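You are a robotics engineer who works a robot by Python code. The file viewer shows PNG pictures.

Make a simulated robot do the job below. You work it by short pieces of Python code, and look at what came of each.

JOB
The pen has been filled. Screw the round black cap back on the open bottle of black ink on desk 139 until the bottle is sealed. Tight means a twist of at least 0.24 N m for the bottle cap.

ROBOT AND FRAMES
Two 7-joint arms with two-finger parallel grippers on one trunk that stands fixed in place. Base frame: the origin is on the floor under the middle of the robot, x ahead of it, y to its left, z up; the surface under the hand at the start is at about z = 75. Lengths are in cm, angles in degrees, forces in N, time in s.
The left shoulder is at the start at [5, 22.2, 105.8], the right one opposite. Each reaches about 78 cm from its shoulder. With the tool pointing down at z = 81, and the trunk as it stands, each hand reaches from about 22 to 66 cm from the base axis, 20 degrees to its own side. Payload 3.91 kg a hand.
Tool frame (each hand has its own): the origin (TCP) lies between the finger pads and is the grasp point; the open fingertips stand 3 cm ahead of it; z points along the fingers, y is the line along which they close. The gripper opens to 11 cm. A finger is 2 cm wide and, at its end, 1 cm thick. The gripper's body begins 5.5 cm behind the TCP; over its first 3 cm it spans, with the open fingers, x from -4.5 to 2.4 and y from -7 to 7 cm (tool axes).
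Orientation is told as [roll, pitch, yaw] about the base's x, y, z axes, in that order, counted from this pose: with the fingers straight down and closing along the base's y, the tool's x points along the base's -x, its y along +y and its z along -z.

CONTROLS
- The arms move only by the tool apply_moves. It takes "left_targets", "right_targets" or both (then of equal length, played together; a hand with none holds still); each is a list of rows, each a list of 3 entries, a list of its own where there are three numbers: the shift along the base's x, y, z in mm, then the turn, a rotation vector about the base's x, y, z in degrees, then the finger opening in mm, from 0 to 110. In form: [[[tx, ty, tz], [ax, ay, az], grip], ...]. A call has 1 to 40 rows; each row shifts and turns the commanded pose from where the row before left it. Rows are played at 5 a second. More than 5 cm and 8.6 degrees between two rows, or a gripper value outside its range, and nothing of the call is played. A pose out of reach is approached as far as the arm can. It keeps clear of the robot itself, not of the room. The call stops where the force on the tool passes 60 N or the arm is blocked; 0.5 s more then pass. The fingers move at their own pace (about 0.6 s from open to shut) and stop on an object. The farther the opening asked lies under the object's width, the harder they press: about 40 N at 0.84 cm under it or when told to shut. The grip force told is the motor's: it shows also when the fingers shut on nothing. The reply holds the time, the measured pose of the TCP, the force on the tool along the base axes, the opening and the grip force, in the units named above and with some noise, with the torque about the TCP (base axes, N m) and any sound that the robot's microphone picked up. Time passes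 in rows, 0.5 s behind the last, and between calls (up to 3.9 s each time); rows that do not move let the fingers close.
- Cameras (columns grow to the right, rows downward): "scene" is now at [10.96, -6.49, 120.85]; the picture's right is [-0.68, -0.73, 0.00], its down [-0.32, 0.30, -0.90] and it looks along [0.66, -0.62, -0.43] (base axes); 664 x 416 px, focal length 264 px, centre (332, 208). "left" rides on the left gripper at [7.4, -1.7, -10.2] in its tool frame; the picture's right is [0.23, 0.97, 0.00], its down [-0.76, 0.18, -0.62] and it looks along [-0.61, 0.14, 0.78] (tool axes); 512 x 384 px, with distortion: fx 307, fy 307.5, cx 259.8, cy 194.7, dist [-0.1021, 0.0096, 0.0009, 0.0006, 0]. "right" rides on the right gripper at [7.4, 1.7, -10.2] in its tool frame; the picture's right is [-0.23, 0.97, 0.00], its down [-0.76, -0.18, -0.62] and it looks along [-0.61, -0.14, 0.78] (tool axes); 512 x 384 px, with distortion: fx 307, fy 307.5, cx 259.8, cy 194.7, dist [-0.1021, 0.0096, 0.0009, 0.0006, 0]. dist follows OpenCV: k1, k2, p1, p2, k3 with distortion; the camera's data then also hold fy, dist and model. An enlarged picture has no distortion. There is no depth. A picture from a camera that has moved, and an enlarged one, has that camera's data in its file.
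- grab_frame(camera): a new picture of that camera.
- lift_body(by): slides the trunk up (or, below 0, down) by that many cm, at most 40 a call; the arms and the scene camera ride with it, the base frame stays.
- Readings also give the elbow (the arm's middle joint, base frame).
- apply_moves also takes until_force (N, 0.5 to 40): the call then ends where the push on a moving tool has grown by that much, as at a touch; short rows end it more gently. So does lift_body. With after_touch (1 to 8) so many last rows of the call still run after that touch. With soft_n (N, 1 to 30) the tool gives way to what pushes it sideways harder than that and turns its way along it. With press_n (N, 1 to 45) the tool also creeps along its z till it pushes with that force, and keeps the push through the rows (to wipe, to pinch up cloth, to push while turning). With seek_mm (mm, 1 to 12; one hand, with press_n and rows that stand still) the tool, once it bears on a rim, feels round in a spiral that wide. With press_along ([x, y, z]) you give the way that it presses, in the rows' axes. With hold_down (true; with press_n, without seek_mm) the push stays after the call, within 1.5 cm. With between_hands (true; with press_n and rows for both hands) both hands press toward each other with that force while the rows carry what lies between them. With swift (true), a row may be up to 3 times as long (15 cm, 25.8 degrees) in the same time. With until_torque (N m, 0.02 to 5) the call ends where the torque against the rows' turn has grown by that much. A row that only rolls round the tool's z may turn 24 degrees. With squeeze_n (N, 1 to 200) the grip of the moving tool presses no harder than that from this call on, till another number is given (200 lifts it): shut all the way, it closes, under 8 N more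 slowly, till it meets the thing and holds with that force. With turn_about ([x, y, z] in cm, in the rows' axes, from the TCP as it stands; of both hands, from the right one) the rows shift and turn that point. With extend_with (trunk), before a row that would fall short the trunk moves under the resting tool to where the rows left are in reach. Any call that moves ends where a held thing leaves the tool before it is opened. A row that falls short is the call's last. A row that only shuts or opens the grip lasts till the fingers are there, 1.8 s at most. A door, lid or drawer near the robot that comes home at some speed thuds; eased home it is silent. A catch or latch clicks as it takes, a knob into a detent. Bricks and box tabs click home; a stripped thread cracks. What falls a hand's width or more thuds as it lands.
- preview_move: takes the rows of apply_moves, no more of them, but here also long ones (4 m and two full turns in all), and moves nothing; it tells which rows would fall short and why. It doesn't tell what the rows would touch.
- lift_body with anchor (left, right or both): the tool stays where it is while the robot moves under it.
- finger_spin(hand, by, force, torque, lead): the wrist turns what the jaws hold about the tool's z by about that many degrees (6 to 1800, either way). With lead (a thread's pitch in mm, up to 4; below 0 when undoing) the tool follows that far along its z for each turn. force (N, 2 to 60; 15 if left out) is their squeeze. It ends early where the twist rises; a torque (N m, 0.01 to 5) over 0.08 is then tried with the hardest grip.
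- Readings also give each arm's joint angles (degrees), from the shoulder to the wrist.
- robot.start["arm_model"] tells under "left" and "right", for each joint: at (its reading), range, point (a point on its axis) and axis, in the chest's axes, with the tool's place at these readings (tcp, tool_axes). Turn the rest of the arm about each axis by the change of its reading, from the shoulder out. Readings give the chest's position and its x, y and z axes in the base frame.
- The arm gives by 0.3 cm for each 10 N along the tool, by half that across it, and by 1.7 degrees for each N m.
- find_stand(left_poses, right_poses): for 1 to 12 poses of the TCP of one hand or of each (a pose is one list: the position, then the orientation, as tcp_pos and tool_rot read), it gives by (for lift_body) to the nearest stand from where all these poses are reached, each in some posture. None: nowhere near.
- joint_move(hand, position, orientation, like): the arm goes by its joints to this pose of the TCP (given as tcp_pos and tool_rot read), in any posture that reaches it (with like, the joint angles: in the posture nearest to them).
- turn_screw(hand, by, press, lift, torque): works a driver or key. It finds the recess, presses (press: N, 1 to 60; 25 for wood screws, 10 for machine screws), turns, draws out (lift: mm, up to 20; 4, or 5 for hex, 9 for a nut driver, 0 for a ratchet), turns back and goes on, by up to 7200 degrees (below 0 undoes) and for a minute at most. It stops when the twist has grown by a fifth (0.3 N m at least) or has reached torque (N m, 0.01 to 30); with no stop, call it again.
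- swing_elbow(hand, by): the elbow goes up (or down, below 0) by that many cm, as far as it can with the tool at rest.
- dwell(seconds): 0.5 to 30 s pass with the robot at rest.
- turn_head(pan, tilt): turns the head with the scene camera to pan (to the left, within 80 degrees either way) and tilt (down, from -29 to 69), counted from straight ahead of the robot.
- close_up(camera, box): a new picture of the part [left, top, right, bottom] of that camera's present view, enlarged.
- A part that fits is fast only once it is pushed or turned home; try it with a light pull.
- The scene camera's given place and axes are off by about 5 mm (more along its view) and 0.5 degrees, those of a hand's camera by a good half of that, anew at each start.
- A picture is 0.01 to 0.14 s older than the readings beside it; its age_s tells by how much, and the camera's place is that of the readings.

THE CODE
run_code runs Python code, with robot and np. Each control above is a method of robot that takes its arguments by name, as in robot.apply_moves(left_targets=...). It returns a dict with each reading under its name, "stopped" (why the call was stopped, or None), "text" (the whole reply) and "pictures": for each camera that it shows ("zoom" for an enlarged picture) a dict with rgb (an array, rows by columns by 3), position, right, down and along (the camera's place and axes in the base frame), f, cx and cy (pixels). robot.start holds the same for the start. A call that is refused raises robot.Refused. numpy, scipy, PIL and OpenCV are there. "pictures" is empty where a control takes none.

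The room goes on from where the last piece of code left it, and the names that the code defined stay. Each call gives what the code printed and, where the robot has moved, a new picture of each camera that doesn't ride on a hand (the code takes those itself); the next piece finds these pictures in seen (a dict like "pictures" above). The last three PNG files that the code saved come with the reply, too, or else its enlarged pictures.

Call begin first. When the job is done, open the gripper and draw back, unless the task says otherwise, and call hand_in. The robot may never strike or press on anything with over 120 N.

Request:
begin()

```text
The code runs in /workdir/runs/start0.
t: 0.0
left_tcp_pos: [33.72, -5.15, 108.64]
left_tool_rot: [0.0, 0.1, 0.0]
left_force: [0.3, 0.7, -0.1]
left_torque: [-0.01, 0.01, 0.0]
left_grip_width: 11.02
left_finger_force: 0.0
left_joint angles: [115.5, 3.9, -76.1, 86.7, -64.5, 105.7, -90.4]
left_elbow: [31.7, 22.52, 119.06]
right_tcp_pos: [30.2, -38.13, 104.33]
right_tool_rot: [0.1, 0.1, 0.0]
right_force: [-0.5, 0.7, -0.3]
right_torque: [-0.01, 0.0, -0.01]
right_grip_width: 10.99
right_finger_force: 0.0
right_joint angles: [10.7, 109.4, 13.2, 115.4, -61.7, 102.4, -151.0]
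right_elbow: [4.79, -49.95, 116.52]
trunk travel left (down, up): [-30.0, 18.2]
chest position: [-0.05, 0.06, 105.96]
chest axes: [[1.0, 0.0, 0.0], [0.0, 1.0, 0.0], [0.0, 0.0, 1.0]]
head pan, tilt: [-43.0, 25.7]
at 0 s; pictures: scene
```

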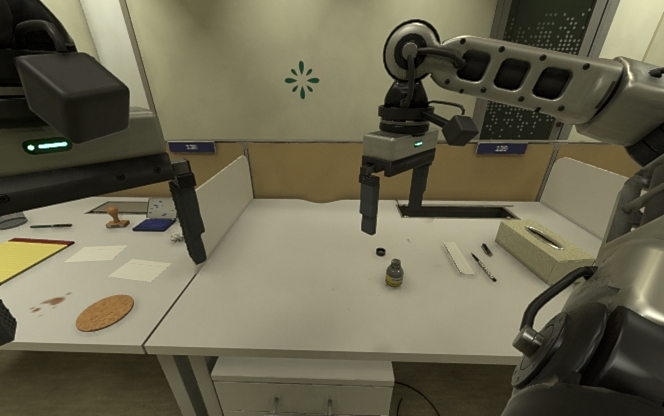

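```python
from PIL import Image
import json
def save(p,name):
    Image.fromarray(np.asarray(p['rgb']).astype(np.uint8)).save(name)
print({k:v for k,v in robot.start.items() if k not in ('pictures','text')})
r=robot.close_up(camera='scene',box=[340,220,450,300]); z=r['pictures']['zoom']; save(z,'z.png')
print({k:v for k,v in z.items() if k!='rgb'})
for c in ('left','right'):
    r=robot.grab_frame(camera=c); p=r['pictures'][c]; save(p,c+'.png'); print({k:v for k,v in p.items() if k!='rgb'})
```

```text
{'stopped': None, 't': 0.0, 'left_tcp_pos': [33.72, -5.15, 108.64], 'left_tool_rot': [0.0, 0.1, 0.0], 'left_force': [0.3, 0.7, -0.1], 'left_torque': [-0.01, 0.01, 0.0], 'left_grip_width': 11.02, 'left_finger_force': 0.0, 'left_joint angles': [115.5, 3.9, -76.1, 86.7, -64.5, 105.7, -90.4], 'left_elbow': [31.7, 22.52, 119.06], 'right_tcp_pos': [30.2, -38.13, 104.33], 'right_tool_rot': [0.1, 0.1, 0.0], 'right_force': [-0.5, 0.7, -0.3], 'right_torque': [-0.01, 0.0, -0.01], 'right_grip_width': 10.99, 'right_finger_force': 0.0, 'right_joint angles': [10.7, 109.4, 13.2, 115.4, -61.7, 102.4, -151.0], 'right_elbow': [4.79, -49.95, 116.52], 'trunk travel left (down, up)': [-30.0, 18.2], 'chest position': [-0.05, 0.06, 105.96], 'chest axes': [[1.0, 0.0, 0.0], [0.0, 1.0, 0.0], [0.0, 0.0, 1.0]], 'head pan, tilt': [-43.0, 25.7], 'arm_model': {'left': {'at': [115.45, 3.87, -76.07, 86.67, -64.54, 105.66, -90.43], 'range': [[-66.0, 170.0], [-23.0, 147.0], [-147.0, 147.0], [2.0, 144.0], [-164.0, 164.0], [-115.0, 115.0], [-172.0, 172.0]], 'point': [[5.0, 15.78, 0.0], [5.0, 22.22, 0.0], [13.04, 22.83, 3.83], [31.72, 22.29, 13.25], [33.6, 13.67, 16.57], [33.76, -5.19, 21.86], [33.76, -5.19, 16.36]], 'axis': [[0.0, -1.0, 0.0], [-0.4298, 0.0, 0.9029], [-0.9009, -0.0674, -0.4288], [0.4318, -0.2402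, -0.8694], [-0.008, 0.9628, -0.27], [1.0, 0.0083, -0.0001], [0.0001, 0.0001, 1.0]], 'slides': [False, False, False, False, False, False, False], 'tcp': [33.75, -5.19, 2.86], 'tool_axes': [[-1.0, -0.0009, 0.0001], [-0.0009, 1.0, -0.0001], [-0.0001, -0.0001, -1.0]]}, 'right': {'at': [10.68, 109.36, 13.24, 115.4, -61.74, 102.4, -151.04], 'range': [[-66.0, 170.0], [-23.0, 147.0], [-147.0, 147.0], [2.0, 144.0], [-164.0, 164.0], [-115.0, 115.0], [-172.0, 172.0]], 'point': [[5.0, -15.78, 0.0], [5.0, -22.22, 0.0], [4.45, -30.65, 2.91], [5.01, -50.15, 10.48], [13.55, -47.43, 13.39], [30.28, -38.16, 17.6], [30.29, -38.16, 12.1]], 'axis': [[0.0, -1.0, 0.0], [-0.9827, 0.0, -0.1853], [-0.0614, -0.9435, 0.3258], [-0.3952, 0.3227, 0.86], [0.8543, 0.4733, 0.215], [-0.4845, 0.8748, -0.0003], [0.0005, -0.0001, -1.0]], 'slides': [False, False, False, False, False, False, False], 'tcp': [30.29, -38.16, -1.4], 'tool_axes': [[-1.0, -0.0004, -0.0005], [-0.0004, 1.0, -0.0001], [0.0005, -0.0001, -1.0]]}}}
{'position': array([ 10.96,  -6.49, 120.85]), 'right': array([-0.6824, -0.731 ,  0.    ]), 'down': array([-0.3167,  0.2956, -0.9013]), 'along': array([ 0.6588, -0.6151, -0.4332]), 'f': 1373.0, 'cx': 4.4, 'cy': -62.4, 'age_s': 0.047}
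{'position': array([ 26.38,  -6.87, 118.89]), 'right': array([-2.272e-01,  9.739e-01,  8.000e-04]), 'down': array([0.7625, 0.1774, 0.6221]), 'along': array([ 0.6057,  0.1419, -0.7829]), 'f': 307.0, 'cx': 259.8, 'cy': 194.7, 'fy': 307.5, 'dist': array([-0.1021,  0.0096,  0.0009,  0.0006,  0.    ]), 'model': 'radial', 'age_s': 0.05}
{'position': array([ 22.89, -36.48, 114.65]), 'right': array([2.274e-01, 9.738e-01, 2.000e-04]), 'down': array([ 0.7615, -0.1779,  0.6234]), 'along': array([ 0.607 , -0.1415, -0.782 ]), 'f': 307.0, 'cx': 259.8, 'cy': 194.7, 'fy': 307.5, 'dist': array([-0.1021,  0.0096,  0.0009,  0.0006,  0.    ]), 'model': 'radial', 'age_s': 0.046}
at 0 s; pictures: z.png, left.png, right.png
```

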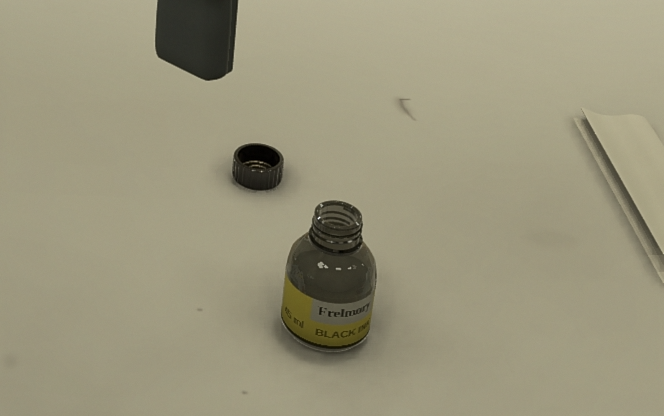

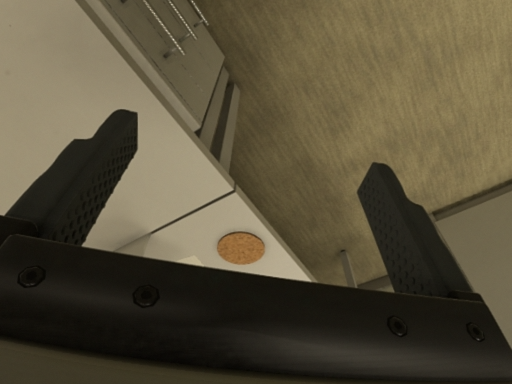

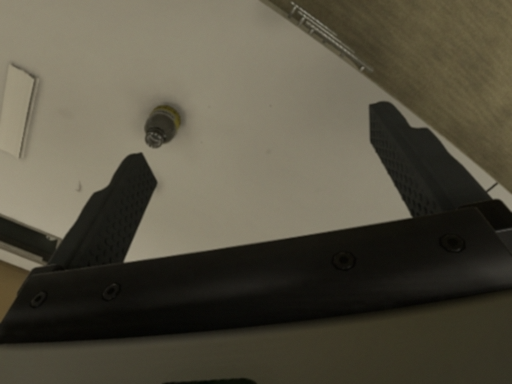

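```python
import cv2
from scipy.spatial.transform import Rotation as Rot
np.set_printoptions(precision=3,suppress=True)
def ray(p,u,v):
    if 'dist' in p and p['dist'] is not None:
        K=np.array([[p['f'],0,p['cx']],[0,p.get('fy',p['f']),p['cy']],[0,0,1]])
        x,y=cv2.undistortPoints(np.array([[[u,v]]],float),K,np.array(p['dist'],float))[0,0]
    else:
        x=(u-p['cx'])/p['f']; y=(v-p['cy'])/p.get('fy',p['f'])
    d=np.array(p['along'])+x*np.array(p['right'])+y*np.array(p['down'])
    return np.array(p['position'],float),d/np.linalg.norm(d)
def onz(p,u,v,z):
    o,d=ray(p,u,v); return o+d*(z-o[2])/d[2]
def tri(*rays):
    A=np.zeros((3,3));b=np.zeros(3)
    for o,d in rays:
        M=np.eye(3)-np.outer(d,d);A+=M;b+=M@o
    x=np.linalg.solve(A,b)
    return x,[float(np.linalg.norm(np.cross(x-o,d))) for o,d in rays]
def proj(p,X):
    X=np.atleast_2d(X)-np.array(p['position'])
    c=np.stack([X@p['right'],X@p['down'],X@p['along']],1)
    x=c[:,0]/c[:,2];y=c[:,1]/c[:,2]
    if 'dist' in p and p['dist'] is not None:
        k1,k2,p1,p2,k3=p['dist'];r2=x*x+y*y;s=1+k1*r2+k2*r2*r2
        x,y=x*s+2*p1*x*y+p2*(r2+2*x*x),y*s+p1*(r2+2*y*y)+2*p2*x*y
    return np.stack([p['cx']+p['f']*x,p['cy']+p.get('fy',p['f'])*y],1)
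z0=z; pr0=p
print('bottle top',tri(ray(z0,338,212),ray(pr0,154,140)))
print('bottle base',onz(z0,326,327,75),'cap',onz(z0,258,178,75))
s=robot.start['pictures']['scene']
for n,uv in dict(deskFL=(146,346),deskFR=(520,357),backL=(254,199),pen=(484,267),pcap=(487,250),paper=(458,257),tissue=(545,262),divF=(198,262)).items(): print(n,onz(s,*uv,75))
r=robot.close_up(camera='scene',box=[366,240,396,262]); zc=r['pictures']['zoom']; save(zc,'z1.png')
r=robot.close_up(camera='scene',box=[365,252,425,294]); zb=r['pictures']['zoom']; save(zb,'z2.png')
r=robot.close_up(camera='scene',box=[400,130,640,300]);  save(r['pictures']['zoom'],'z3.png')
```

```text
bottle top (array([ 37.463, -52.661,  82.285]), [0.48405292498860447, 0.48405292498861374])
bottle base [ 38.194 -53.25   75.   ] cap [ 47.989 -60.668  75.   ]
deskFL [60.344 -3.73  75.   ]
deskFR [ 10.673 -53.651  75.   ]
backL [110.209 -53.106  75.   ]
pen [ 25.057 -76.564  75.   ]
pcap [ 27.481 -85.791  75.   ]
paper [ 31.906 -75.906  75.   ]
tissue [ 14.186 -91.457  75.   ]
divF [ 80.778 -20.121  75.   ]
at 0 s; pictures: z1.png, z2.png, z3.png
```

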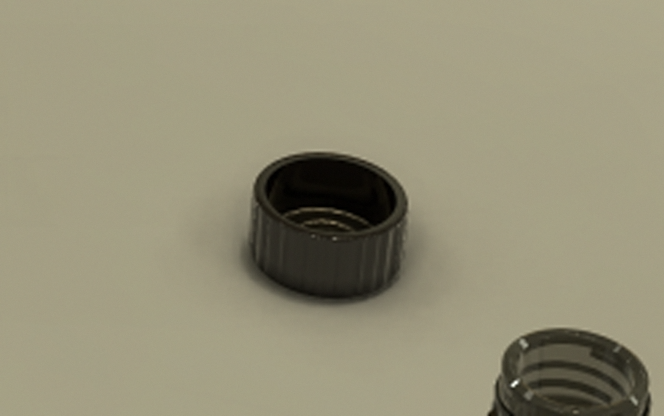

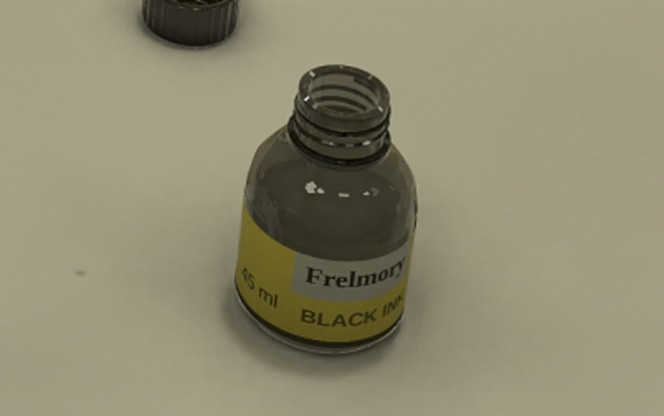

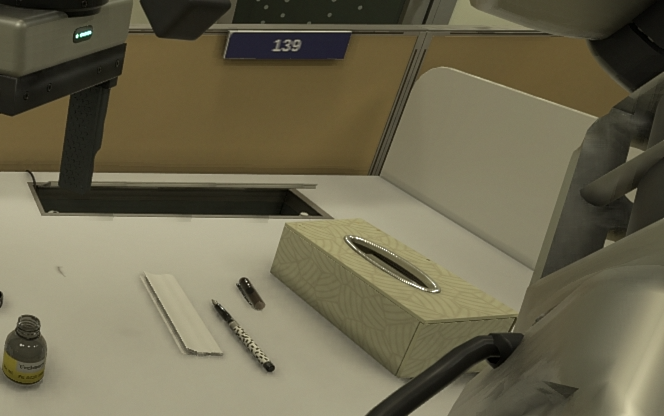

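```python
R0=np.diag([-1.,1,-1])
def RM(rpy): return Rot.from_euler('xyz',rpy,degrees=True).as_matrix()@R0
def RPY(R): return Rot.from_matrix(R@R0.T).as_euler('xyz',degrees=True)
def Rzy(z,x):
    z=np.array(z,float);z/=np.linalg.norm(z);x=np.array(x,float);x-=z*(x@z);x/=np.linalg.norm(x)
    return np.stack([x,np.cross(z,x),z],1)
S=dict(robot.start)
def pose(h): return np.array(S[h+'_tcp_pos'],float),RM(S[h+'_tool_rot'])
def fs(**k):
    try:
        r=robot.find_stand(**k); return r['text']
    except robot.Refused as e: return 'REF '+str(e)
print(fs(right_poses=[[48,-60.7,78.2,0,0,-40]]))
print(fs(right_poses=[[48,-60.7,78.2,0,0,0]]))
print(fs(right_poses=[[38,-53,84,0,0,0]]))
for P in ([38,-53,78],[48,-28,90],[50,-28,95],[50,-22,78]):
    for xx in (1,-1):
        print(P,xx,fs(left_poses=[list(P)+list(RPY(Rzy([.6,-.8,0],[0,0,xx])))]))
```

```text
by: None
by: None
by: 0.0
solution.py:74: UserWarning: Gimbal lock detected. Setting third angle to zero since it is not possible to uniquely determine all angles.
[38, -53, 78] 1 by: None
[38, -53, 78] -1 by: None
[48, -28, 90] 1 by: -10.0
[48, -28, 90] -1 by: -10.0
[50, -28, 95] 1 by: -10.0
[50, -28, 95] -1 by: -10.0
[50, -22, 78] 1 by: -20.0
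[50, -22, 78] -1 by: -20.0
at 0 s; pictures: scene
```

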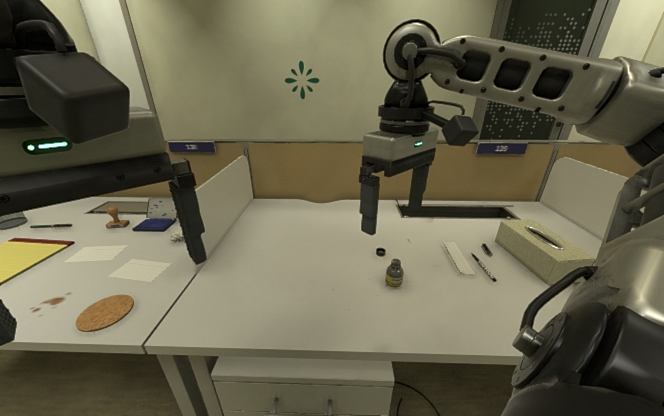

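```python
import warnings; warnings.filterwarnings('ignore')
G={'left':110,'right':110}
def upd(r):
    for k,v in r.items():
        if k not in('pictures','text'): S[k]=v
    return r
def show(r,hs=('left','right')):
    print('t',r.get('t'),'stopped:',r.get('stopped'))
    for h in hs:
        if h+'_tcp_pos' in r:
            print(' ',h,r[h+'_tcp_pos'],r[h+'_tool_rot'],'F',r[h+'_force'],'T',r[h+'_torque'],'w',r[h+'_grip_width'],r[h+'_finger_force'],'q',r.get(h+'_joint angles'),'el',r.get(h+'_elbow'))
    for k in r:
        if 'sound' in k or 'heard' in k: print(k,r[k])
def rows_to(h,P=None,R=None,g=None,step=2.5,astep=6,n=None):
    p,Rc=pose(h)
    P=p if P is None else np.array(P,float); R=Rc if R is None else R
    rv=Rot.from_matrix(R@Rc.T).as_rotvec(degrees=True); d=P-p
    if n is None: n=max(1,int(np.ceil(np.linalg.norm(d)/step)),int(np.ceil(np.linalg.norm(rv)/astep)))
    g=G[h] if g is None else g
    return [[list(map(float,d*10/n)),list(map(float,rv/n)),float(g)] for _ in range(n)]
def play(h,rows,quiet=False,**k):
    r=upd(robot.apply_moves(**{h+'_targets':rows},**k)); G[h]=rows[-1][2]
    if not quiet: show(r,(h,))
    return r
def go(h,P=None,R=None,g=None,step=2.5,astep=6,n=None,quiet=False,**k):
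    return play(h,rows_to(h,P,R,g,step,astep,n),quiet,**k)
def prev(h,P=None,R=None,g=None,**k):
    r=robot.preview_move(**{h+'_targets':rows_to(h,P,R,g,**k)}); print(r['text']); return r
def shot(c,name=None):
    r=robot.grab_frame(camera=c); upd(r); p=r['pictures'][c]
    if name: save(p,name)
    return p
def zoom(c,box,name=None):
    r=robot.close_up(camera=c,box=[int(round(b)) for b in box]); p=r['pictures']['zoom']
    if name: save(p,name)
    return p
prev('right',[36,-52,93],RM([0,0,-37]))
r=go('right',[36,-52,93],RM([0,0,-37]))
print(r['text'])
v1=shot('right','v1.png')
print(proj(v1,[[38,-53,81.5],[48,-60.7,76]]))
```

```text
every row is in reach
t 2.1 stopped: None
  right [35.93, -52.14, 93.05] [-0.1, -0.2, -36.8] F [0.6, 0.2, -0.6] T [-0.01, 0.04, -0.01] w 10.99 0.1 q [-1.8, 100.2, 3.5, 92.3, -80.0, 91.2, -140.3] el [7.16, -51.77, 111.13]
t: 2.1
left_tcp_pos: [33.72, -5.14, 108.64]
left_tool_rot: [0.0, 0.1, 0.1]
left_force: [-0.1, 0.1, -0.2]
left_torque: [0.0, -0.02, 0.0]
left_grip_width: 11.02
left_finger_force: 0.0
left_joint angles: [115.5, 3.9, -76.1, 86.7, -64.5, 105.7, -90.4]
left_elbow: [31.7, 22.52, 119.06]
right_tcp_pos: [35.93, -52.14, 93.05]
right_tool_rot: [-0.1, -0.2, -36.8]
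right_force: [0.6, 0.2, -0.6]
right_torque: [-0.01, 0.04, -0.01]
right_grip_width: 10.99
right_finger_force: 0.1
right_joint angles: [-1.8, 100.2, 3.5, 92.3, -80.0, 91.2, -140.3]
right_elbow: [7.16, -51.77, 111.13]
right joints allow a turn about the tool's z of: [340.0, -30.0]
trunk travel left (down, up): [-30.0, 18.2]
chest position: [-0.06, 0.07, 105.96]
chest axes: [[1.0, 0.0, 0.0001], [0.0, 1.0, -0.0001], [-0.0001, 0.0001, 1.0]]
head pan, tilt: [-43.0, 25.7]
[[272.476 111.031]
 [291.877 193.257]]
at 2 s; pictures: scene, v1.png
```

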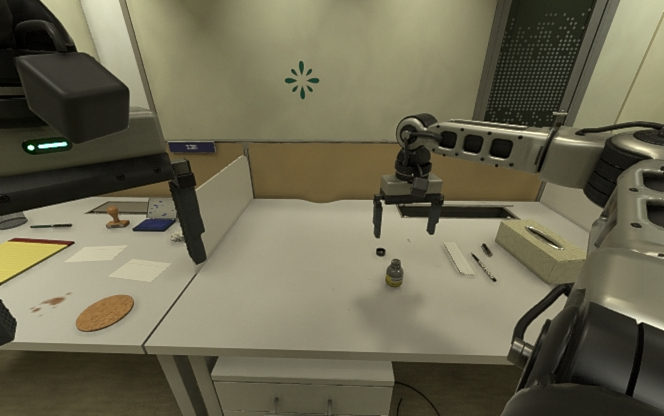

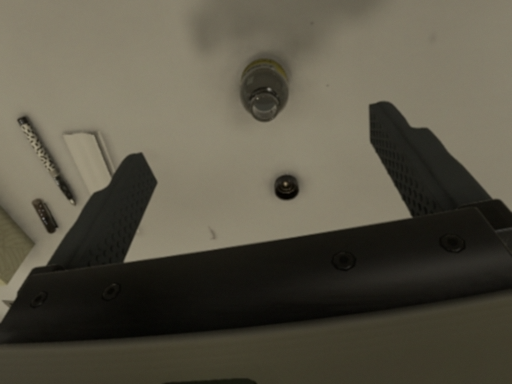

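```python
views=[]
B=np.array([37.7,-53.2,81.6]); C=np.array([47.3,-60.3,76.3])
def zat(c,X,half,name=None,p=None):
    p=shot(c) if p is None else p
    u,v=proj(p,X)[0]
    W,H=(664,416) if c=='scene' else (512,384)
    hw=half; hh=half*H/W
    u=min(max(u,hw),W-hw); v=min(max(v,hh),H-hh)
    return zoom(c,[u-hw,v-hh,u+hw,v+hh],name)
def survey(tag,objs=('B','C'),half=48):
    p=shot('right'); d=dict(tag=tag,full=p,pose=pose('right'))
    for n in objs:
        d[n]=zat('right',{'B':B,'C':C}[n],half,p=p)
    views.append(d); return d
def mont(ims,name,cols=2):
    ims=[np.asarray(i['rgb'] if isinstance(i,dict) else i).astype(np.uint8) for i in ims]
    h=max(i.shape[0] for i in ims);w=max(i.shape[1] for i in ims)
    rws=-(-len(ims)//cols); M=np.zeros((h*rws,w*cols,3),np.uint8)
    for k,i in enumerate(ims): M[h*(k//cols):h*(k//cols)+i.shape[0],w*(k%cols):w*(k%cols)+i.shape[1]]=i
    Image.fromarray(M).save(name)
d=survey('a'); print({k:v for k,v in d['B'].items() if k!='rgb'},d['B']['rgb'].shape)
go('right',[39,-50,90],RM([0,0,-100]))
d2=survey('b')
mont([d['B'],d['C'],d2['B'],d2['C']],'m.png'); save(d2['full'],'v.png')
```

```text
{'position': array([ 31.16, -46.31, 103.41]), 'right': array([ 0.765,  0.643, -0.001]), 'down': array([ 0.502, -0.596,  0.627]), 'along': array([ 0.403, -0.481, -0.779]), 'f': 1588.6, 'cx': 212.6, 'cy': 630.9, 'age_s': 0.054} (384, 512, 3)
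t 4.7 stopped: None
  right [39.31, -49.86, 90.09] [-0.3, -0.1, -100.1] F [-1.0, 0.5, -0.7] T [0.03, 0.03, 0.03] w 10.99 0.0 q [-23.0, 111.7, 9.2, 90.1, -69.4, 75.9, -76.2] el [11.2, -49.94, 115.22]
at 5 s; pictures: scene, m.png, v.png
```

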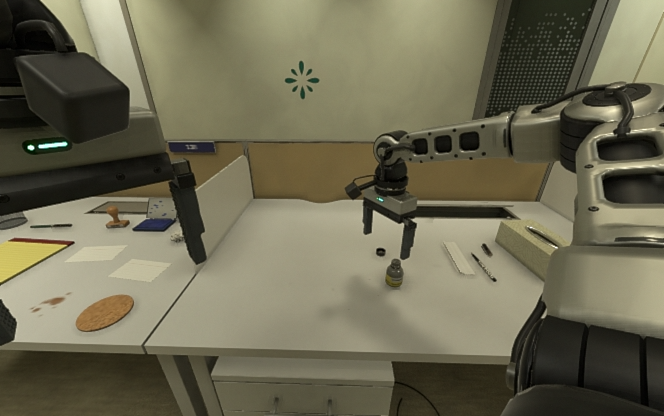

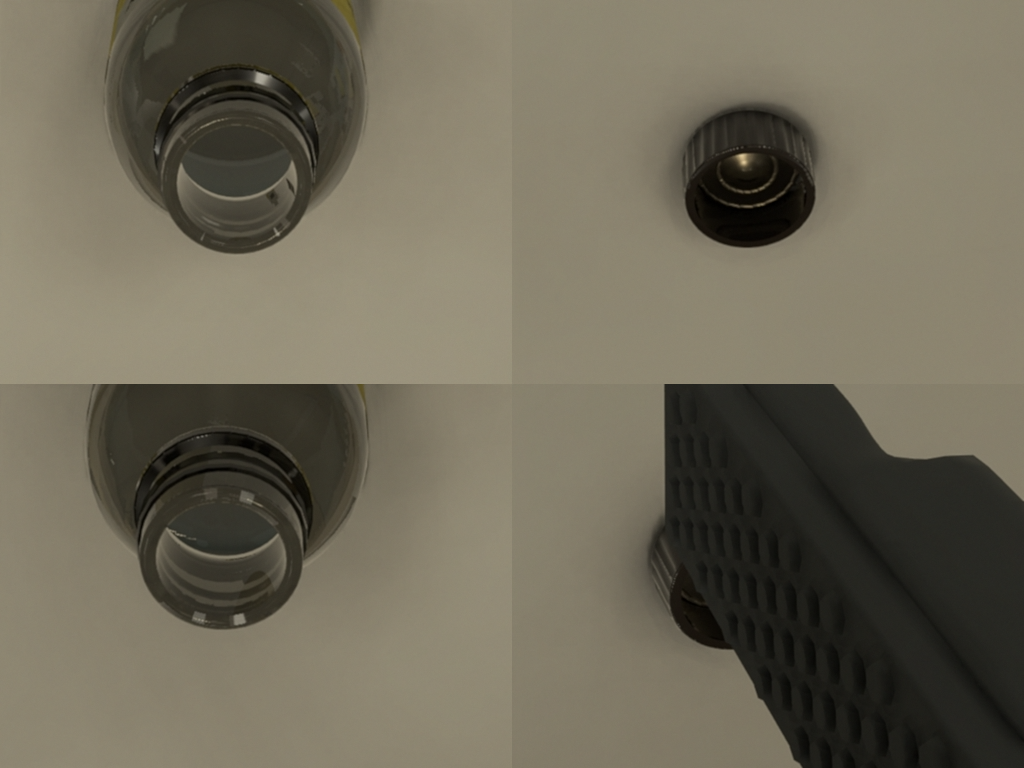

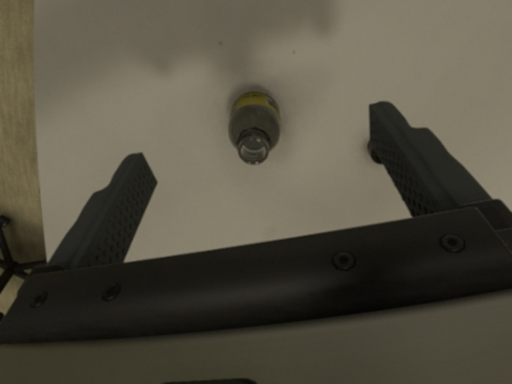

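```python
print(views[-1]['pose'][0], S['right_tcp_pos'], views[-1]['full']['position'], views[-1]['B']['position'])
prev('right',[43,-54,90],RM([0,0,-110]))
go('right',[43,-54,90],RM([0,0,-110])); upd(robot.dwell(seconds=0.5))
d3=survey('c')
prev('right',[41,-53,90],RM([0,0,-200]))
go('right',[41,-53,90],RM([0,0,-200])); upd(robot.dwell(seconds=0.5))
d4=survey('d',objs=('B',))
mont([d3['B'],d3['C'],d4['B'],d4['full']],'m.png')
```

```text
[ 39.31 -49.86  90.09] [39.31, -49.86, 90.09] [ 42.25 -42.9  100.17] [ 42.25 -42.9  100.17]
every row is in reach
t 5.8 stopped: None
  right [42.94, -53.98, 89.71] [0.3, 0.1, -110.4] F [0.1, 0.2, 0.1] T [-0.01, 0.0, -0.01] w 10.99 0.0 q [-38.6, 117.9, 16.2, 72.8, -60.7, 73.5, -77.9] el [15.55, -47.84, 116.05]
every row is in reach
t 9.6 stopped: None
  right [40.92, -53.22, 90.19] [-0.1, 0.3, 159.9] F [-0.1, -0.2, -0.3] T [0.0, 0.04, 0.01] w 10.99 0.0 q [-28.3, 122.4, 0.4, 80.0, -53.8, 67.4, 11.1] el [14.19, -47.49, 119.07]
at 10 s; pictures: scene, m.png
```

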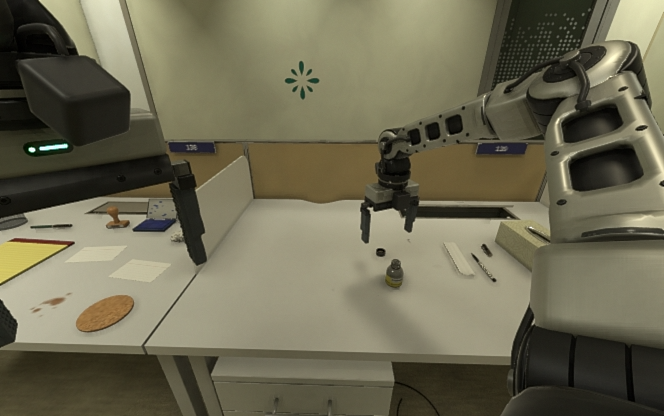

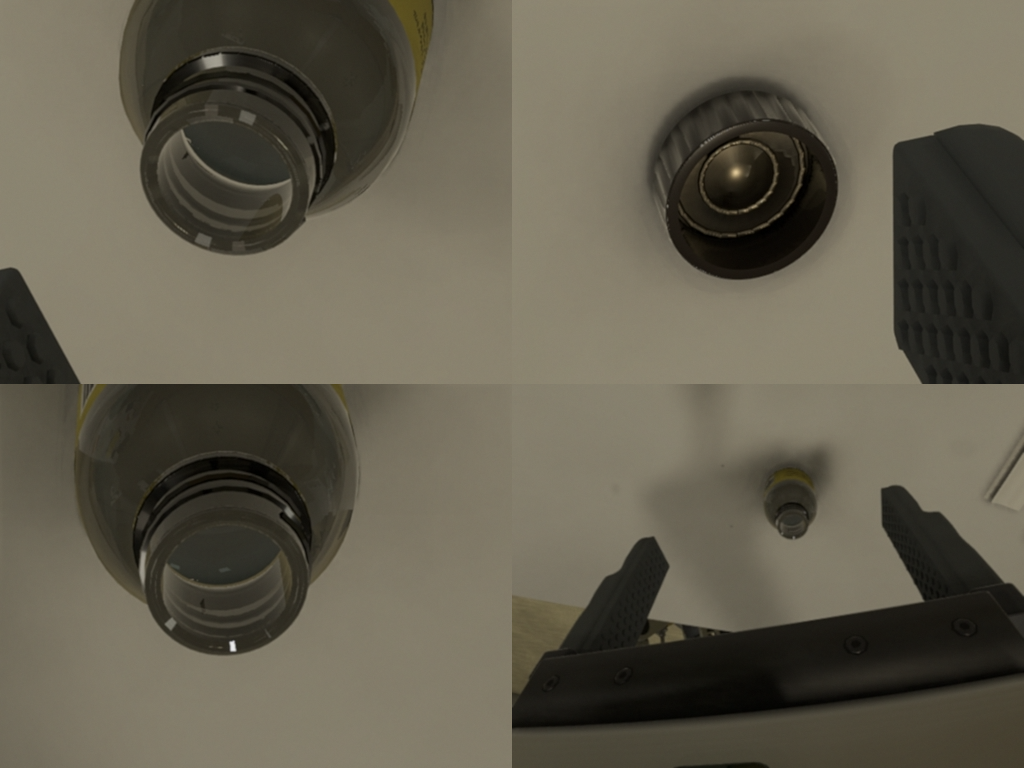

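```python
from scipy.optimize import least_squares
from scipy.ndimage import map_coordinates, gaussian_filter
obsB=[(views[0],'B',(236,185)),(views[1],'B',(221.5,173.5)),(views[2],'B',(228,179)),(views[3],'B',(227,199))]
obsC=[(views[0],'C',(237.5,195)),(views[2],'C',(240.5,199))]
print(tri(*[ray(v[n],*uv) for v,n,uv in obsB])); print(tri(*[ray(v[n],*uv) for v,n,uv in obsC]))
def circ(c,r,n=90,R=np.eye(3)):
    a=np.linspace(0,2*np.pi,n,endpoint=False)
    return np.array(c)+r*(np.outer(np.cos(a),R[:,0])+np.outer(np.sin(a),R[:,1]))
def corr(p,x):
    q=dict(p); A=np.stack([p['right'],p['down'],p['along']],1).astype(float)
    U,_,Vt=np.linalg.svd(A);A=U@Vt
    q['position']=np.array(p['position'])+A@x[:3]
    A=A@Rot.from_rotvec(np.radians(x[3:6])).as_matrix()
    q['right'],q['down'],q['along']=A.T; return q
def edges(p,c,r,arc=75,w=8):
    g=gaussian_filter(np.asarray(p['rgb'],float).mean(2),1.0)
    X=circ(c,r,120); d=np.array(c[:2])-np.array(p['position'][:2]); d/=np.linalg.norm(d)
    m=((X[:,:2]-c[:2])@d)/r>np.cos(np.radians(arc))
    uv=proj(p,X); t=np.roll(uv,-1,0)-np.roll(uv,1,0); nn=np.stack([t[:,1],-t[:,0]],1); nn/=np.linalg.norm(nn,axis=1)[:,None]
    cc=uv.mean(0); nn*=np.sign(((uv-cc)*nn).sum(1))[:,None]
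    s=np.arange(-w,w+.01,.25); out=[]
    for u,n in zip(uv[m],nn[m]):
        pts=u+s[:,None]*n; v=map_coordinates(g,[pts[:,1],pts[:,0]],order=1); dv=np.gradient(v)
        out.append(pts[np.argmax(dv)])
    return np.array(out)
E=[]
for v,n,uv in obsB+obsC:
    p=v[n]; z=81.7 if n=='B' else 76.3; c=onz(p,*uv,z); r0=1.08 if n=='B' else 1.27
    e=edges(p,c,r0,arc=85,w=9); E.append((p,n,e))
def plane_pts(p,e,z):
    d=np.array(p['along'])[None]+np.outer((e[:,0]-p['cx'])/p['f'],p['right'])+np.outer((e[:,1]-p['cy'])/p['f'],p['down'])
    o=np.array(p['position']); return o+d*((z-o[2])/d[:,2])[:,None]
def res(x):
    out=[]
    for p,n,e in E:
        c=x[6:10] if n=='B' else x[10:14]
        P=plane_pts(corr(p,x[:6]),e,c[2]); out.append((np.linalg.norm(P[:,:2]-c[:2],axis=1)-c[3])/0.1)
    out.append(x[:3]/0.2);out.append(x[3:6]/0.25)
    return np.concatenate(out)
x0=np.r_[np.zeros(6),37.7,-53,81.7,1.08,47.3,-60.3,76.3,1.27]
sol=least_squares(res,x0,loss='soft_l1'); print(sol.x, np.sqrt(np.mean(sol.fun**2))*0.1)
print(np.sqrt(np.diag(np.linalg.inv(sol.jac.T@sol.jac))))
xc=sol.x[:6]
def draw(p,curves,col=(0,255,0)):
    im=np.ascontiguousarray(np.asarray(p['rgb']).astype(np.uint8)).copy()
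    for X in curves:
        uv=proj(p,X)
        if len(uv)==1: cv2.drawMarker(im,tuple(int(round(a)) for a in uv[0]),col,cv2.MARKER_CROSS,9,1)
        else: cv2.polylines(im,[np.round(uv*16).astype(np.int32)],True,col,1,cv2.LINE_AA,4)
    return im
ims=[]
for p,n,e in E:
    c=sol.x[6:10] if n=='B' else sol.x[10:14]
    im=draw(corr(p,xc),[circ(c[:3],c[3])])
    for u in e: cv2.circle(im,(int(round(u[0])),int(round(u[1]))),1,(255,0,0),-1)
    ims.append(im)
mont(ims,'m.png',3)
```

```text
(array([ 37.477, -52.959,  81.401]), [0.3417007930380914, 0.14404880867234882, 0.13915893169570284, 0.2920640090621652])
(array([ 47.153, -60.506,  76.134]), [0.18748415608346194, 0.1874841560834643])
[  0.273   0.129   0.09    0.312   0.157  -0.279  37.63  -53.066  81.431
   1.106  47.382 -60.39   76.264   1.371] 0.02550656908303463
[0.092 0.174 0.194 0.281 0.237 0.191 0.016 0.015 0.269 0.021 0.035 0.07
 0.339 0.028]
at 10 s; pictures: m.png
```

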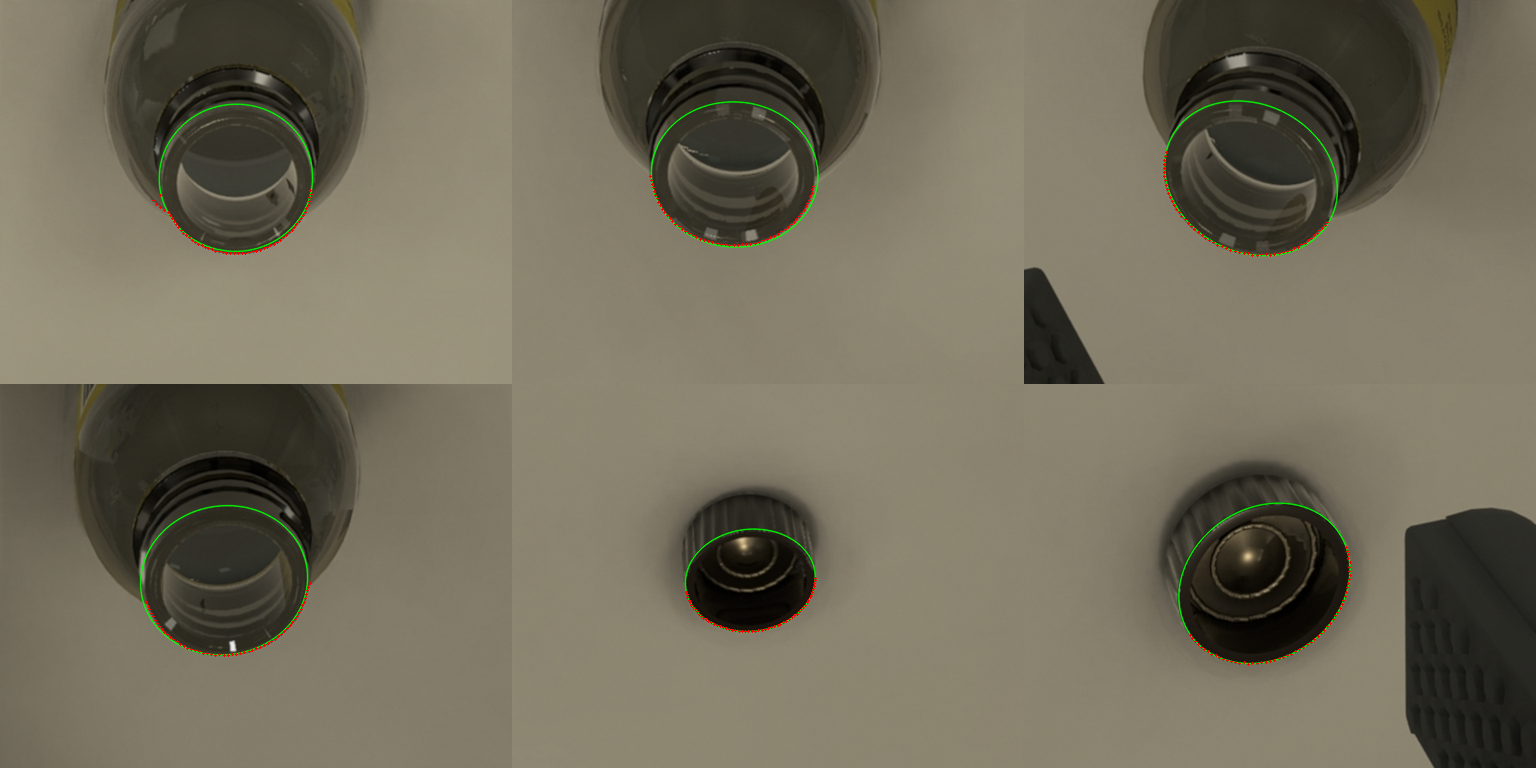

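```python
B=sol.x[6:9].copy(); C=sol.x[10:13].copy()
u_out=np.array([C[0]-5,C[1]+22.2,0]);print(np.linalg.norm(u_out));u_out/=np.linalg.norm(u_out)
def pickpose(t,tipz=75.3):
    z=np.array([0,0,-1.])*np.cos(np.radians(t))+u_out*np.sin(np.radians(t))
    R=Rzy(z,u_out); tip=np.array([C[0],C[1],75.8]); tip=tip+z*(tipz-75.8)/z[2]
    return tip-3*z,R
for t in (0,3,6,10):
    P,R=pickpose(t); print(t,P,RPY(R),fs(right_poses=[list(P)+list(RPY(R)),list(P+[0,0,6])+list(RPY(R))]))
    prev('right',P,R)
```

```text
57.050034712781965
0 [ 47.382 -60.39   78.3  ] [  0.      0.    137.979] by: None
right hand would fall short: row 6, 7 (row 6: joint 1 at its end (1 is at the shoulder); short by 1.1 cm and 2.0 degrees; another posture of the arm reaches the last pose; with extend_with the robot looks for a place from which the rows are in reach)
3 [ 47.285 -60.302  78.296] [  0.      3.    137.979] by: None
right hand would fall short: row 7 (row 7: joint 1 at its end (1 is at the shoulder); short by 2.1 cm and 3.0 degrees; another posture of the arm reaches the last pose; with extend_with the robot looks for a place from which the rows are in reach)
6 [ 47.188 -60.215  78.284] [  0.      6.    137.979] by: 0.0
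right hand would fall short: row 7 (row 7: joint 1 at its end (1 is at the shoulder); short by 1.5 cm and 2.0 degrees; another posture of the arm reaches the last pose; with extend_with the robot looks for a place from which the rows are in reach)
10 [ 47.061 -60.1    78.254] [  0.     10.    137.979] by: 0.0
every row is in reach
at 10 s; pictures: scene
```

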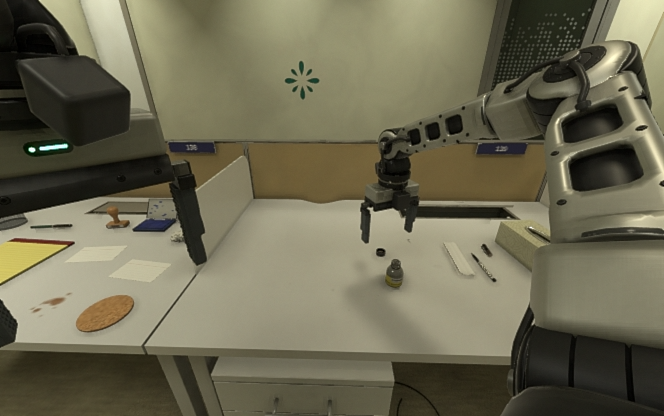

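```python
r=upd(robot.swing_elbow(hand='right',by=-7)); show(r,('right',))
P,R=pickpose(10)
prev('right',P-R[:,2]*10,R)
go('right',P-R[:,2]*10,R,g=50,step=1.5,astep=4); upd(robot.dwell(seconds=0.5))
go('right',P-R[:,2]*4,R,g=50,step=1.0); r=upd(robot.dwell(seconds=0.5)); show(r,('right',)); print(P-R[:,2]*4)
d5=survey('e',objs=('C',),half=60)
mont([draw(corr(d5['C'],xc),[circ(C,1.371)]),d5['full']],'m.png')
prev('right',P,R)
```

```text
t 11.4 stopped: None
  right [40.93, -53.13, 90.13] [-0.1, 0.4, 160.0] F [-0.5, 0.7, -0.9] T [0.02, 0.01, 0.03] w 10.99 0.1 q [-39.5, 106.4, 31.0, 79.9, -75.9, 82.6, 18.5] el [12.33, -50.43, 111.78]
every row is in reach
t 13.2 stopped: None
  right [45.79, -58.98, 88.16] [0.1, 9.7, 138.3] F [-0.4, 0.5, -0.6] T [0.02, -0.04, 0.02] w 4.97 0.1 q [-51.4, 114.0, 30.8, 64.4, -71.4, 68.2, 31.0] el [16.39, -48.92, 112.76]
t 15.5 stopped: None
  right [46.49, -59.54, 82.25] [0.3, 9.6, 138.0] F [0.6, -0.4, 0.2] T [-0.02, -0.01, 0.0] w 4.97 0.0 q [-62.3, 118.1, 27.6, 59.1, -62.5, 57.9, 27.7] el [18.61, -47.75, 111.52]
t 16.0 stopped: None
  right [46.49, -59.54, 82.26] [0.3, 9.6, 138.0] F [0.5, -0.5, -0.1] T [0.02, -0.02, -0.01] w 4.97 0.1 q [-62.2, 118.1, 27.6, 59.2, -62.6, 58.0, 27.7] el [18.87, -47.92, 111.46]
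[ 46.545 -59.635  82.194]
every row is in reach
at 16 s; pictures: scene, m.png
```

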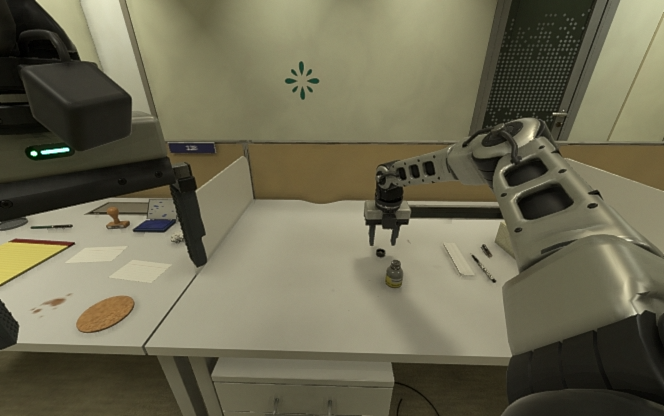

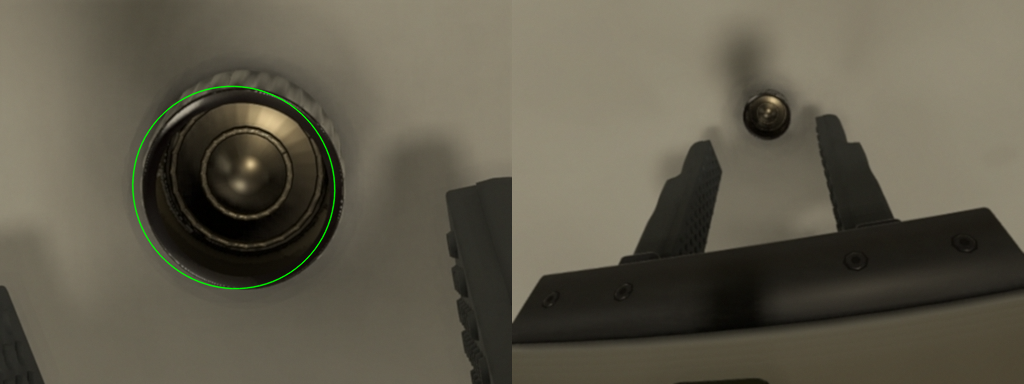

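```python
p=d5['C']; c=onz(p,242,188,76.3); e=edges(p,c,1.36,arc=100,w=8); E.append((p,'C',e))
sol=least_squares(res,sol.x,loss='soft_l1'); print(sol.x, np.sqrt(np.mean(sol.fun**2))*0.1)
xc=sol.x[:6]; B=sol.x[6:9].copy(); C=sol.x[10:13].copy()
P,R=pickpose(10,75.7)
go('right',P,R,g=50,step=0.7,until_force=4)
r=upd(robot.dwell(seconds=0.5)); show(r,('right',)); print(P)
d6=survey('f',objs=('C',),half=70)
zs=zat('scene',C,20)
mont([draw(corr(d6['C'],xc),[circ(C,sol.x[13])]),zs],'m.png')
```

```text
[  0.311  -0.057   0.539   0.62   -0.039  -0.083  37.624 -53.057  80.946
   1.108  47.326 -60.454  75.66    1.374] 0.03149600253803191
t 18.0 stopped: None
  right [47.06, -60.15, 78.64] [-0.3, 10.3, 137.8] F [0.9, -0.3, 0.3] T [-0.03, 0.01, -0.02] w 4.97 0.0 q [-66.7, 125.4, 14.5, 54.3, -43.1, 48.7, 19.5] el [21.88, -46.12, 111.09]
t 18.5 stopped: None
  right [46.99, -60.27, 78.56] [-0.3, 10.2, 137.8] F [-0.3, 0.0, 0.0] T [-0.02, 0.01, 0.02] w 4.97 0.0 q [-66.9, 125.4, 14.6, 54.2, -43.1, 48.7, 19.5] el [21.88, -46.12, 111.09]
[ 46.952 -60.117  78.654]
at 18 s; pictures: scene, m.png
```

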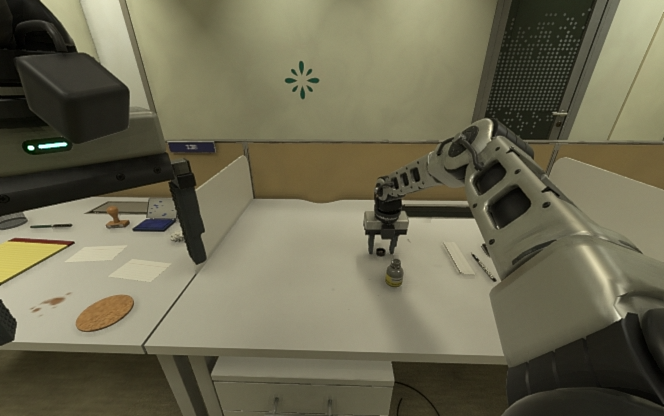

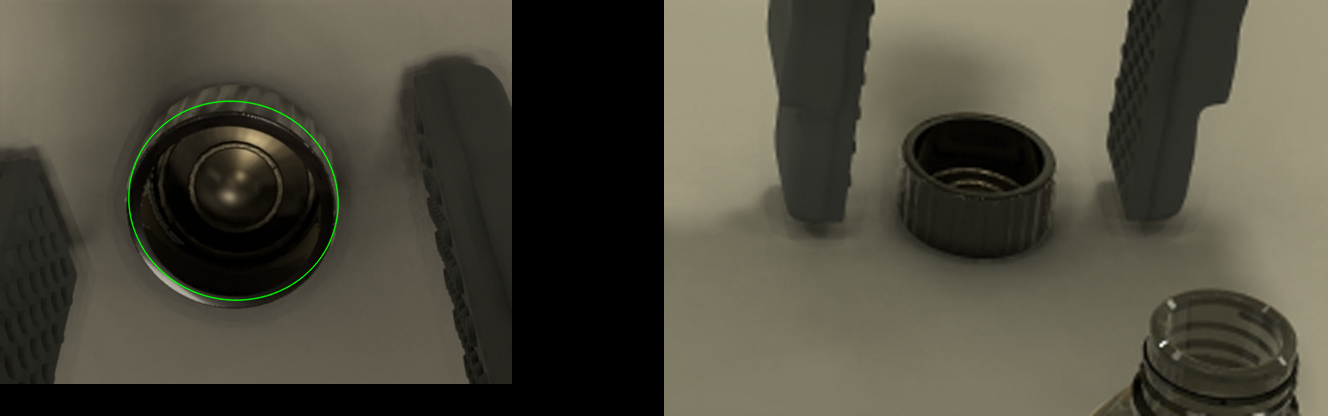

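```python
r=upd(robot.swing_elbow(hand='right',by=-5)); show(r,('right',))
r=play('right',[[[0,0,-1.0],[0,0,0],50]]*10,until_force=2.5)
r=upd(robot.dwell(seconds=0.5)); show(r,('right',))
zs=zat('scene',C+[0,0,0.5],20,'z.png')
```

```text
t 18.9 stopped: None
  right [46.98, -60.27, 78.56] [-0.3, 10.2, 137.8] F [-0.1, -0.6, 0.1] T [-0.02, -0.02, -0.01] w 4.97 0.0 q [-66.9, 125.4, 14.6, 54.2, -43.2, 48.7, 19.5] el [21.88, -46.12, 111.09]
t 20.8 stopped: stopped in row 7 (right hand): the force on the tool changed by as much as was asked; the commanded pose now lies on the row's line, as far along as the tool got
  right [47.02, -60.32, 78.19] [-0.2, 10.2, 137.8] F [0.2, 0.1, 1.8] T [-0.07, 0.08, -0.01] w 4.96 0.0 q [-67.1, 130.6, 3.8, 53.8, -28.5, 44.7, 13.4] el [23.57, -44.92, 111.79]
t 21.3 stopped: None
  right [47.0, -60.32, 78.19] [-0.1, 10.2, 137.7] F [-1.6, 1.0, 0.6] T [0.0, 0.01, -0.01] w 4.96 0.0 q [-66.9, 132.1, 0.6, 53.7, -23.9, 44.3, 11.3] el [24.14, -44.22, 112.18]
at 21 s; pictures: scene, z.png
```

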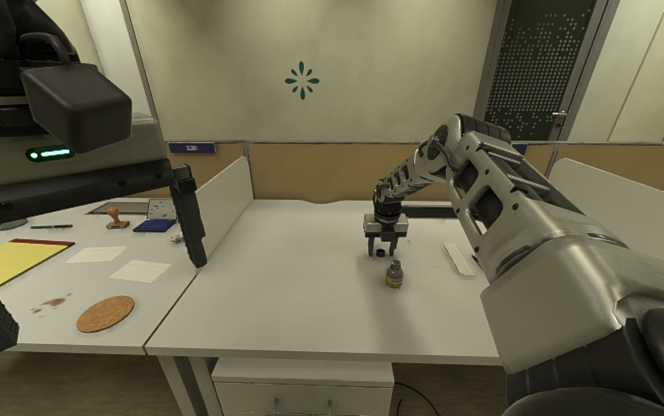

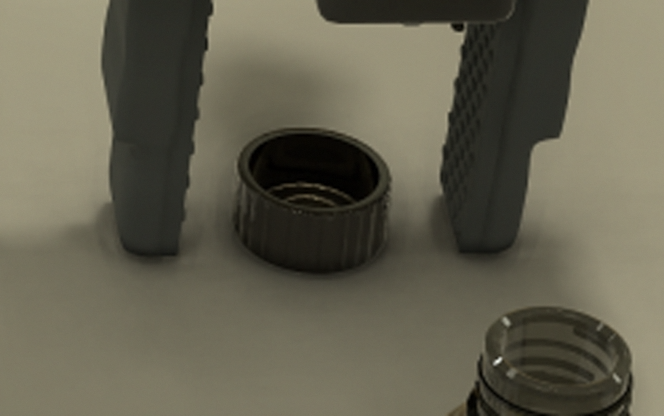

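```python
p=d6['C']; c=onz(p,231,210,76.4); e=edges(p,c,1.36,arc=100,w=8); E.append((p,'C',e))
def res2(x): return np.r_[res(x),(x[12]-76.42)/0.02]
sol=least_squares(res2,sol.x,loss='soft_l1'); print(sol.x, np.sqrt(np.mean(sol.fun**2))*0.1)
xc=sol.x[:6]; B=sol.x[6:9].copy(); C=sol.x[10:13].copy()
P,R=pickpose(10,75.38); print(P)
go('right',P,R,g=50,n=3)
r=upd(robot.dwell(seconds=0.5)); show(r,('right',))
d7=survey('g',objs=('C',),half=70)
ims=[draw(corr(p,xc),[circ(C,sol.x[13]),circ([C[0],C[1],75.05],sol.x[13])]) for p,n,e in E if n=='C']+[draw(corr(d7['C'],xc),[circ(C,sol.x[13])])]
mont(ims,'m.png',3)
```

```text
[  0.249   0.203   0.146   0.372   0.088   0.006  37.635 -53.054  81.54
   1.107  47.287 -60.413  76.418   1.351] 0.03377357462081948
[ 46.955 -60.114  78.334]
t 22.0 stopped: None
  right [47.05, -60.03, 78.3] [-0.2, 10.2, 137.7] F [-0.4, -0.3, -0.4] T [-0.01, -0.01, -0.03] w 4.97 0.1 q [-66.2, 132.1, 0.3, 54.4, -24.2, 44.1, 11.7] el [23.88, -44.0, 112.46]
t 22.5 stopped: None
  right [47.06, -60.03, 78.3] [-0.2, 10.2, 137.7] F [-0.4, -0.6, -0.6] T [-0.01, 0.01, -0.03] w 4.97 0.2 q [-66.3, 132.1, 0.3, 54.4, -24.2, 44.1, 11.7] el [23.88, -44.0, 112.46]
at 22 s; pictures: scene, m.png
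```

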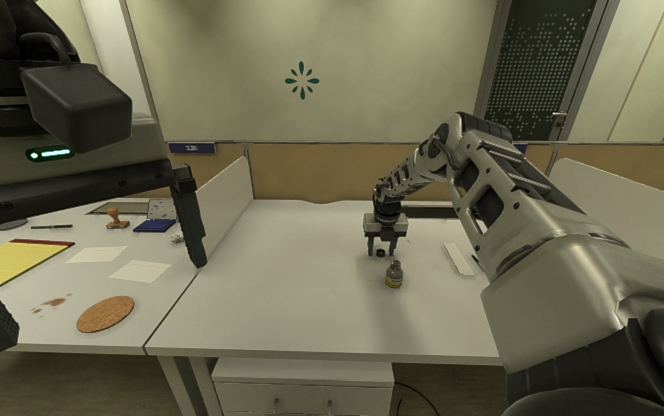

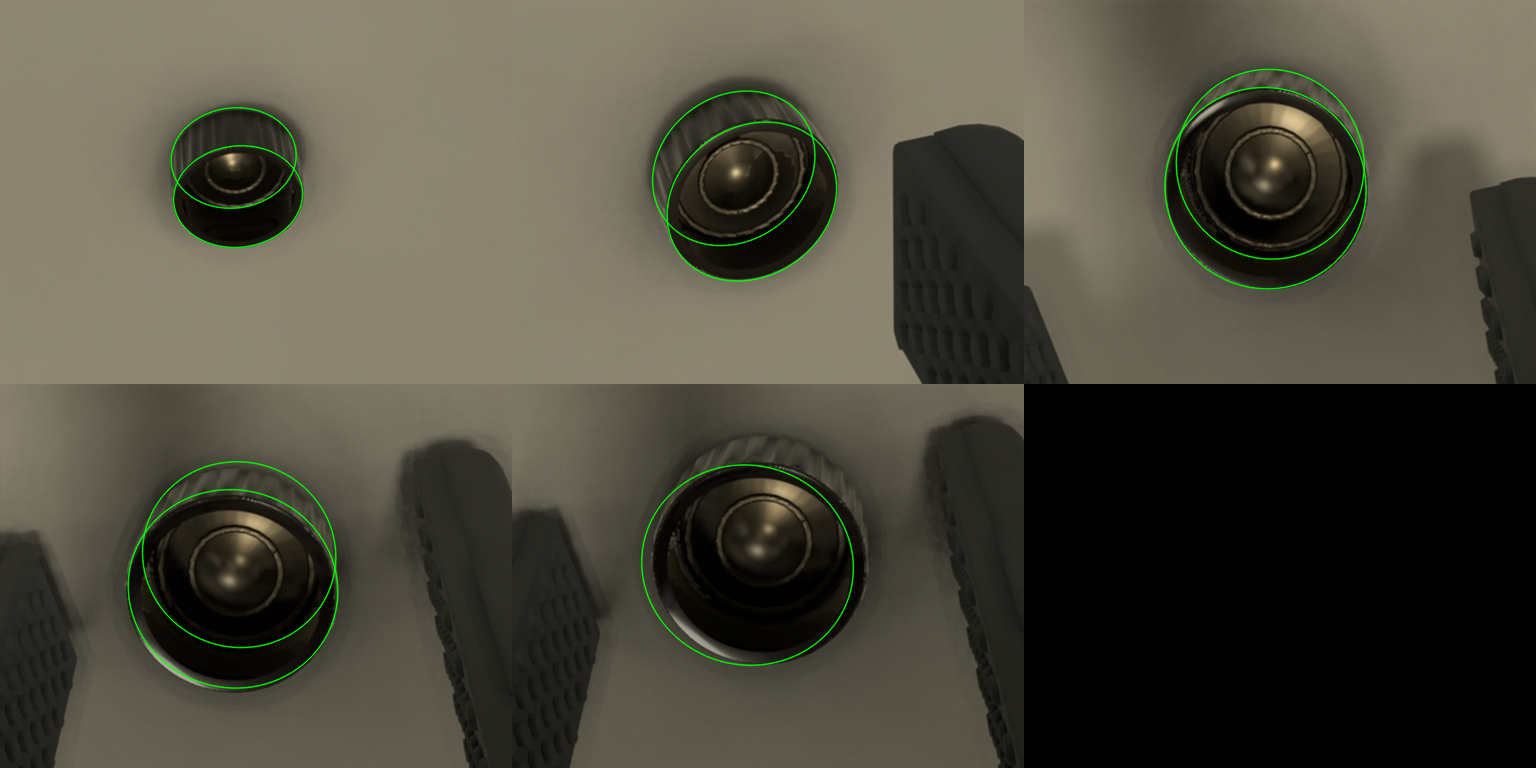

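```python
r=play('right',[[[0,0,0],[0,0,0],34]]*2)
r=play('right',[[[0,0,0],[0,0,0],0]]*3,squeeze_n=15)
r=upd(robot.dwell(seconds=0.5)); show(r,('right',))
Ppick,Rpick=pose('right')
d8=survey('h',objs=('C',),half=70)
r=play('right',[[[-1,1,5],[0,0,0],0]]*2+[[[-2.5,2.3,15],[0,0,0],0]]*8)
pf=shot('right')
z8=zoom('right',[195,90,335,195])
mont([d8['C'],z8,d8['full'],pf],'m.png')
```

```text
t 23.2 stopped: None
  right [47.06, -60.02, 78.3] [-0.2, 10.2, 137.7] F [0.3, 0.6, 0.5] T [-0.01, -0.02, -0.01] w 3.39 0.1 q [-66.3, 132.1, 0.3, 54.4, -24.2, 44.1, 11.7] el [23.88, -44.0, 112.46]
t 24.9 stopped: None
  right [47.06, -60.03, 78.3] [-0.2, 10.2, 137.7] F [0.9, -0.3, -0.5] T [-0.01, -0.01, 0.01] w 2.66 12.3 q [-66.3, 132.1, 0.3, 54.4, -24.2, 44.1, 11.7] el [23.88, -44.0, 112.46]
t 25.4 stopped: None
  right [47.06, -60.03, 78.3] [-0.2, 10.2, 137.7] F [-0.4, -0.2, -0.2] T [0.0, -0.03, -0.01] w 2.66 12.4 q [-66.3, 132.1, 0.3, 54.4, -24.2, 44.1, 11.7] el [23.88, -44.0, 112.46]
t 28.0 stopped: None
  right [44.9, -57.9, 91.37] [0.0, 10.1, 137.7] F [0.1, 0.0, 0.0] T [-0.07, 0.0, -0.03] w 2.66 11.9 q [-36.4, 135.2, -12.1, 69.8, -32.4, 53.0, 18.5] el [18.84, -43.39, 121.62]
at 28 s; pictures: scene, m.png
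```

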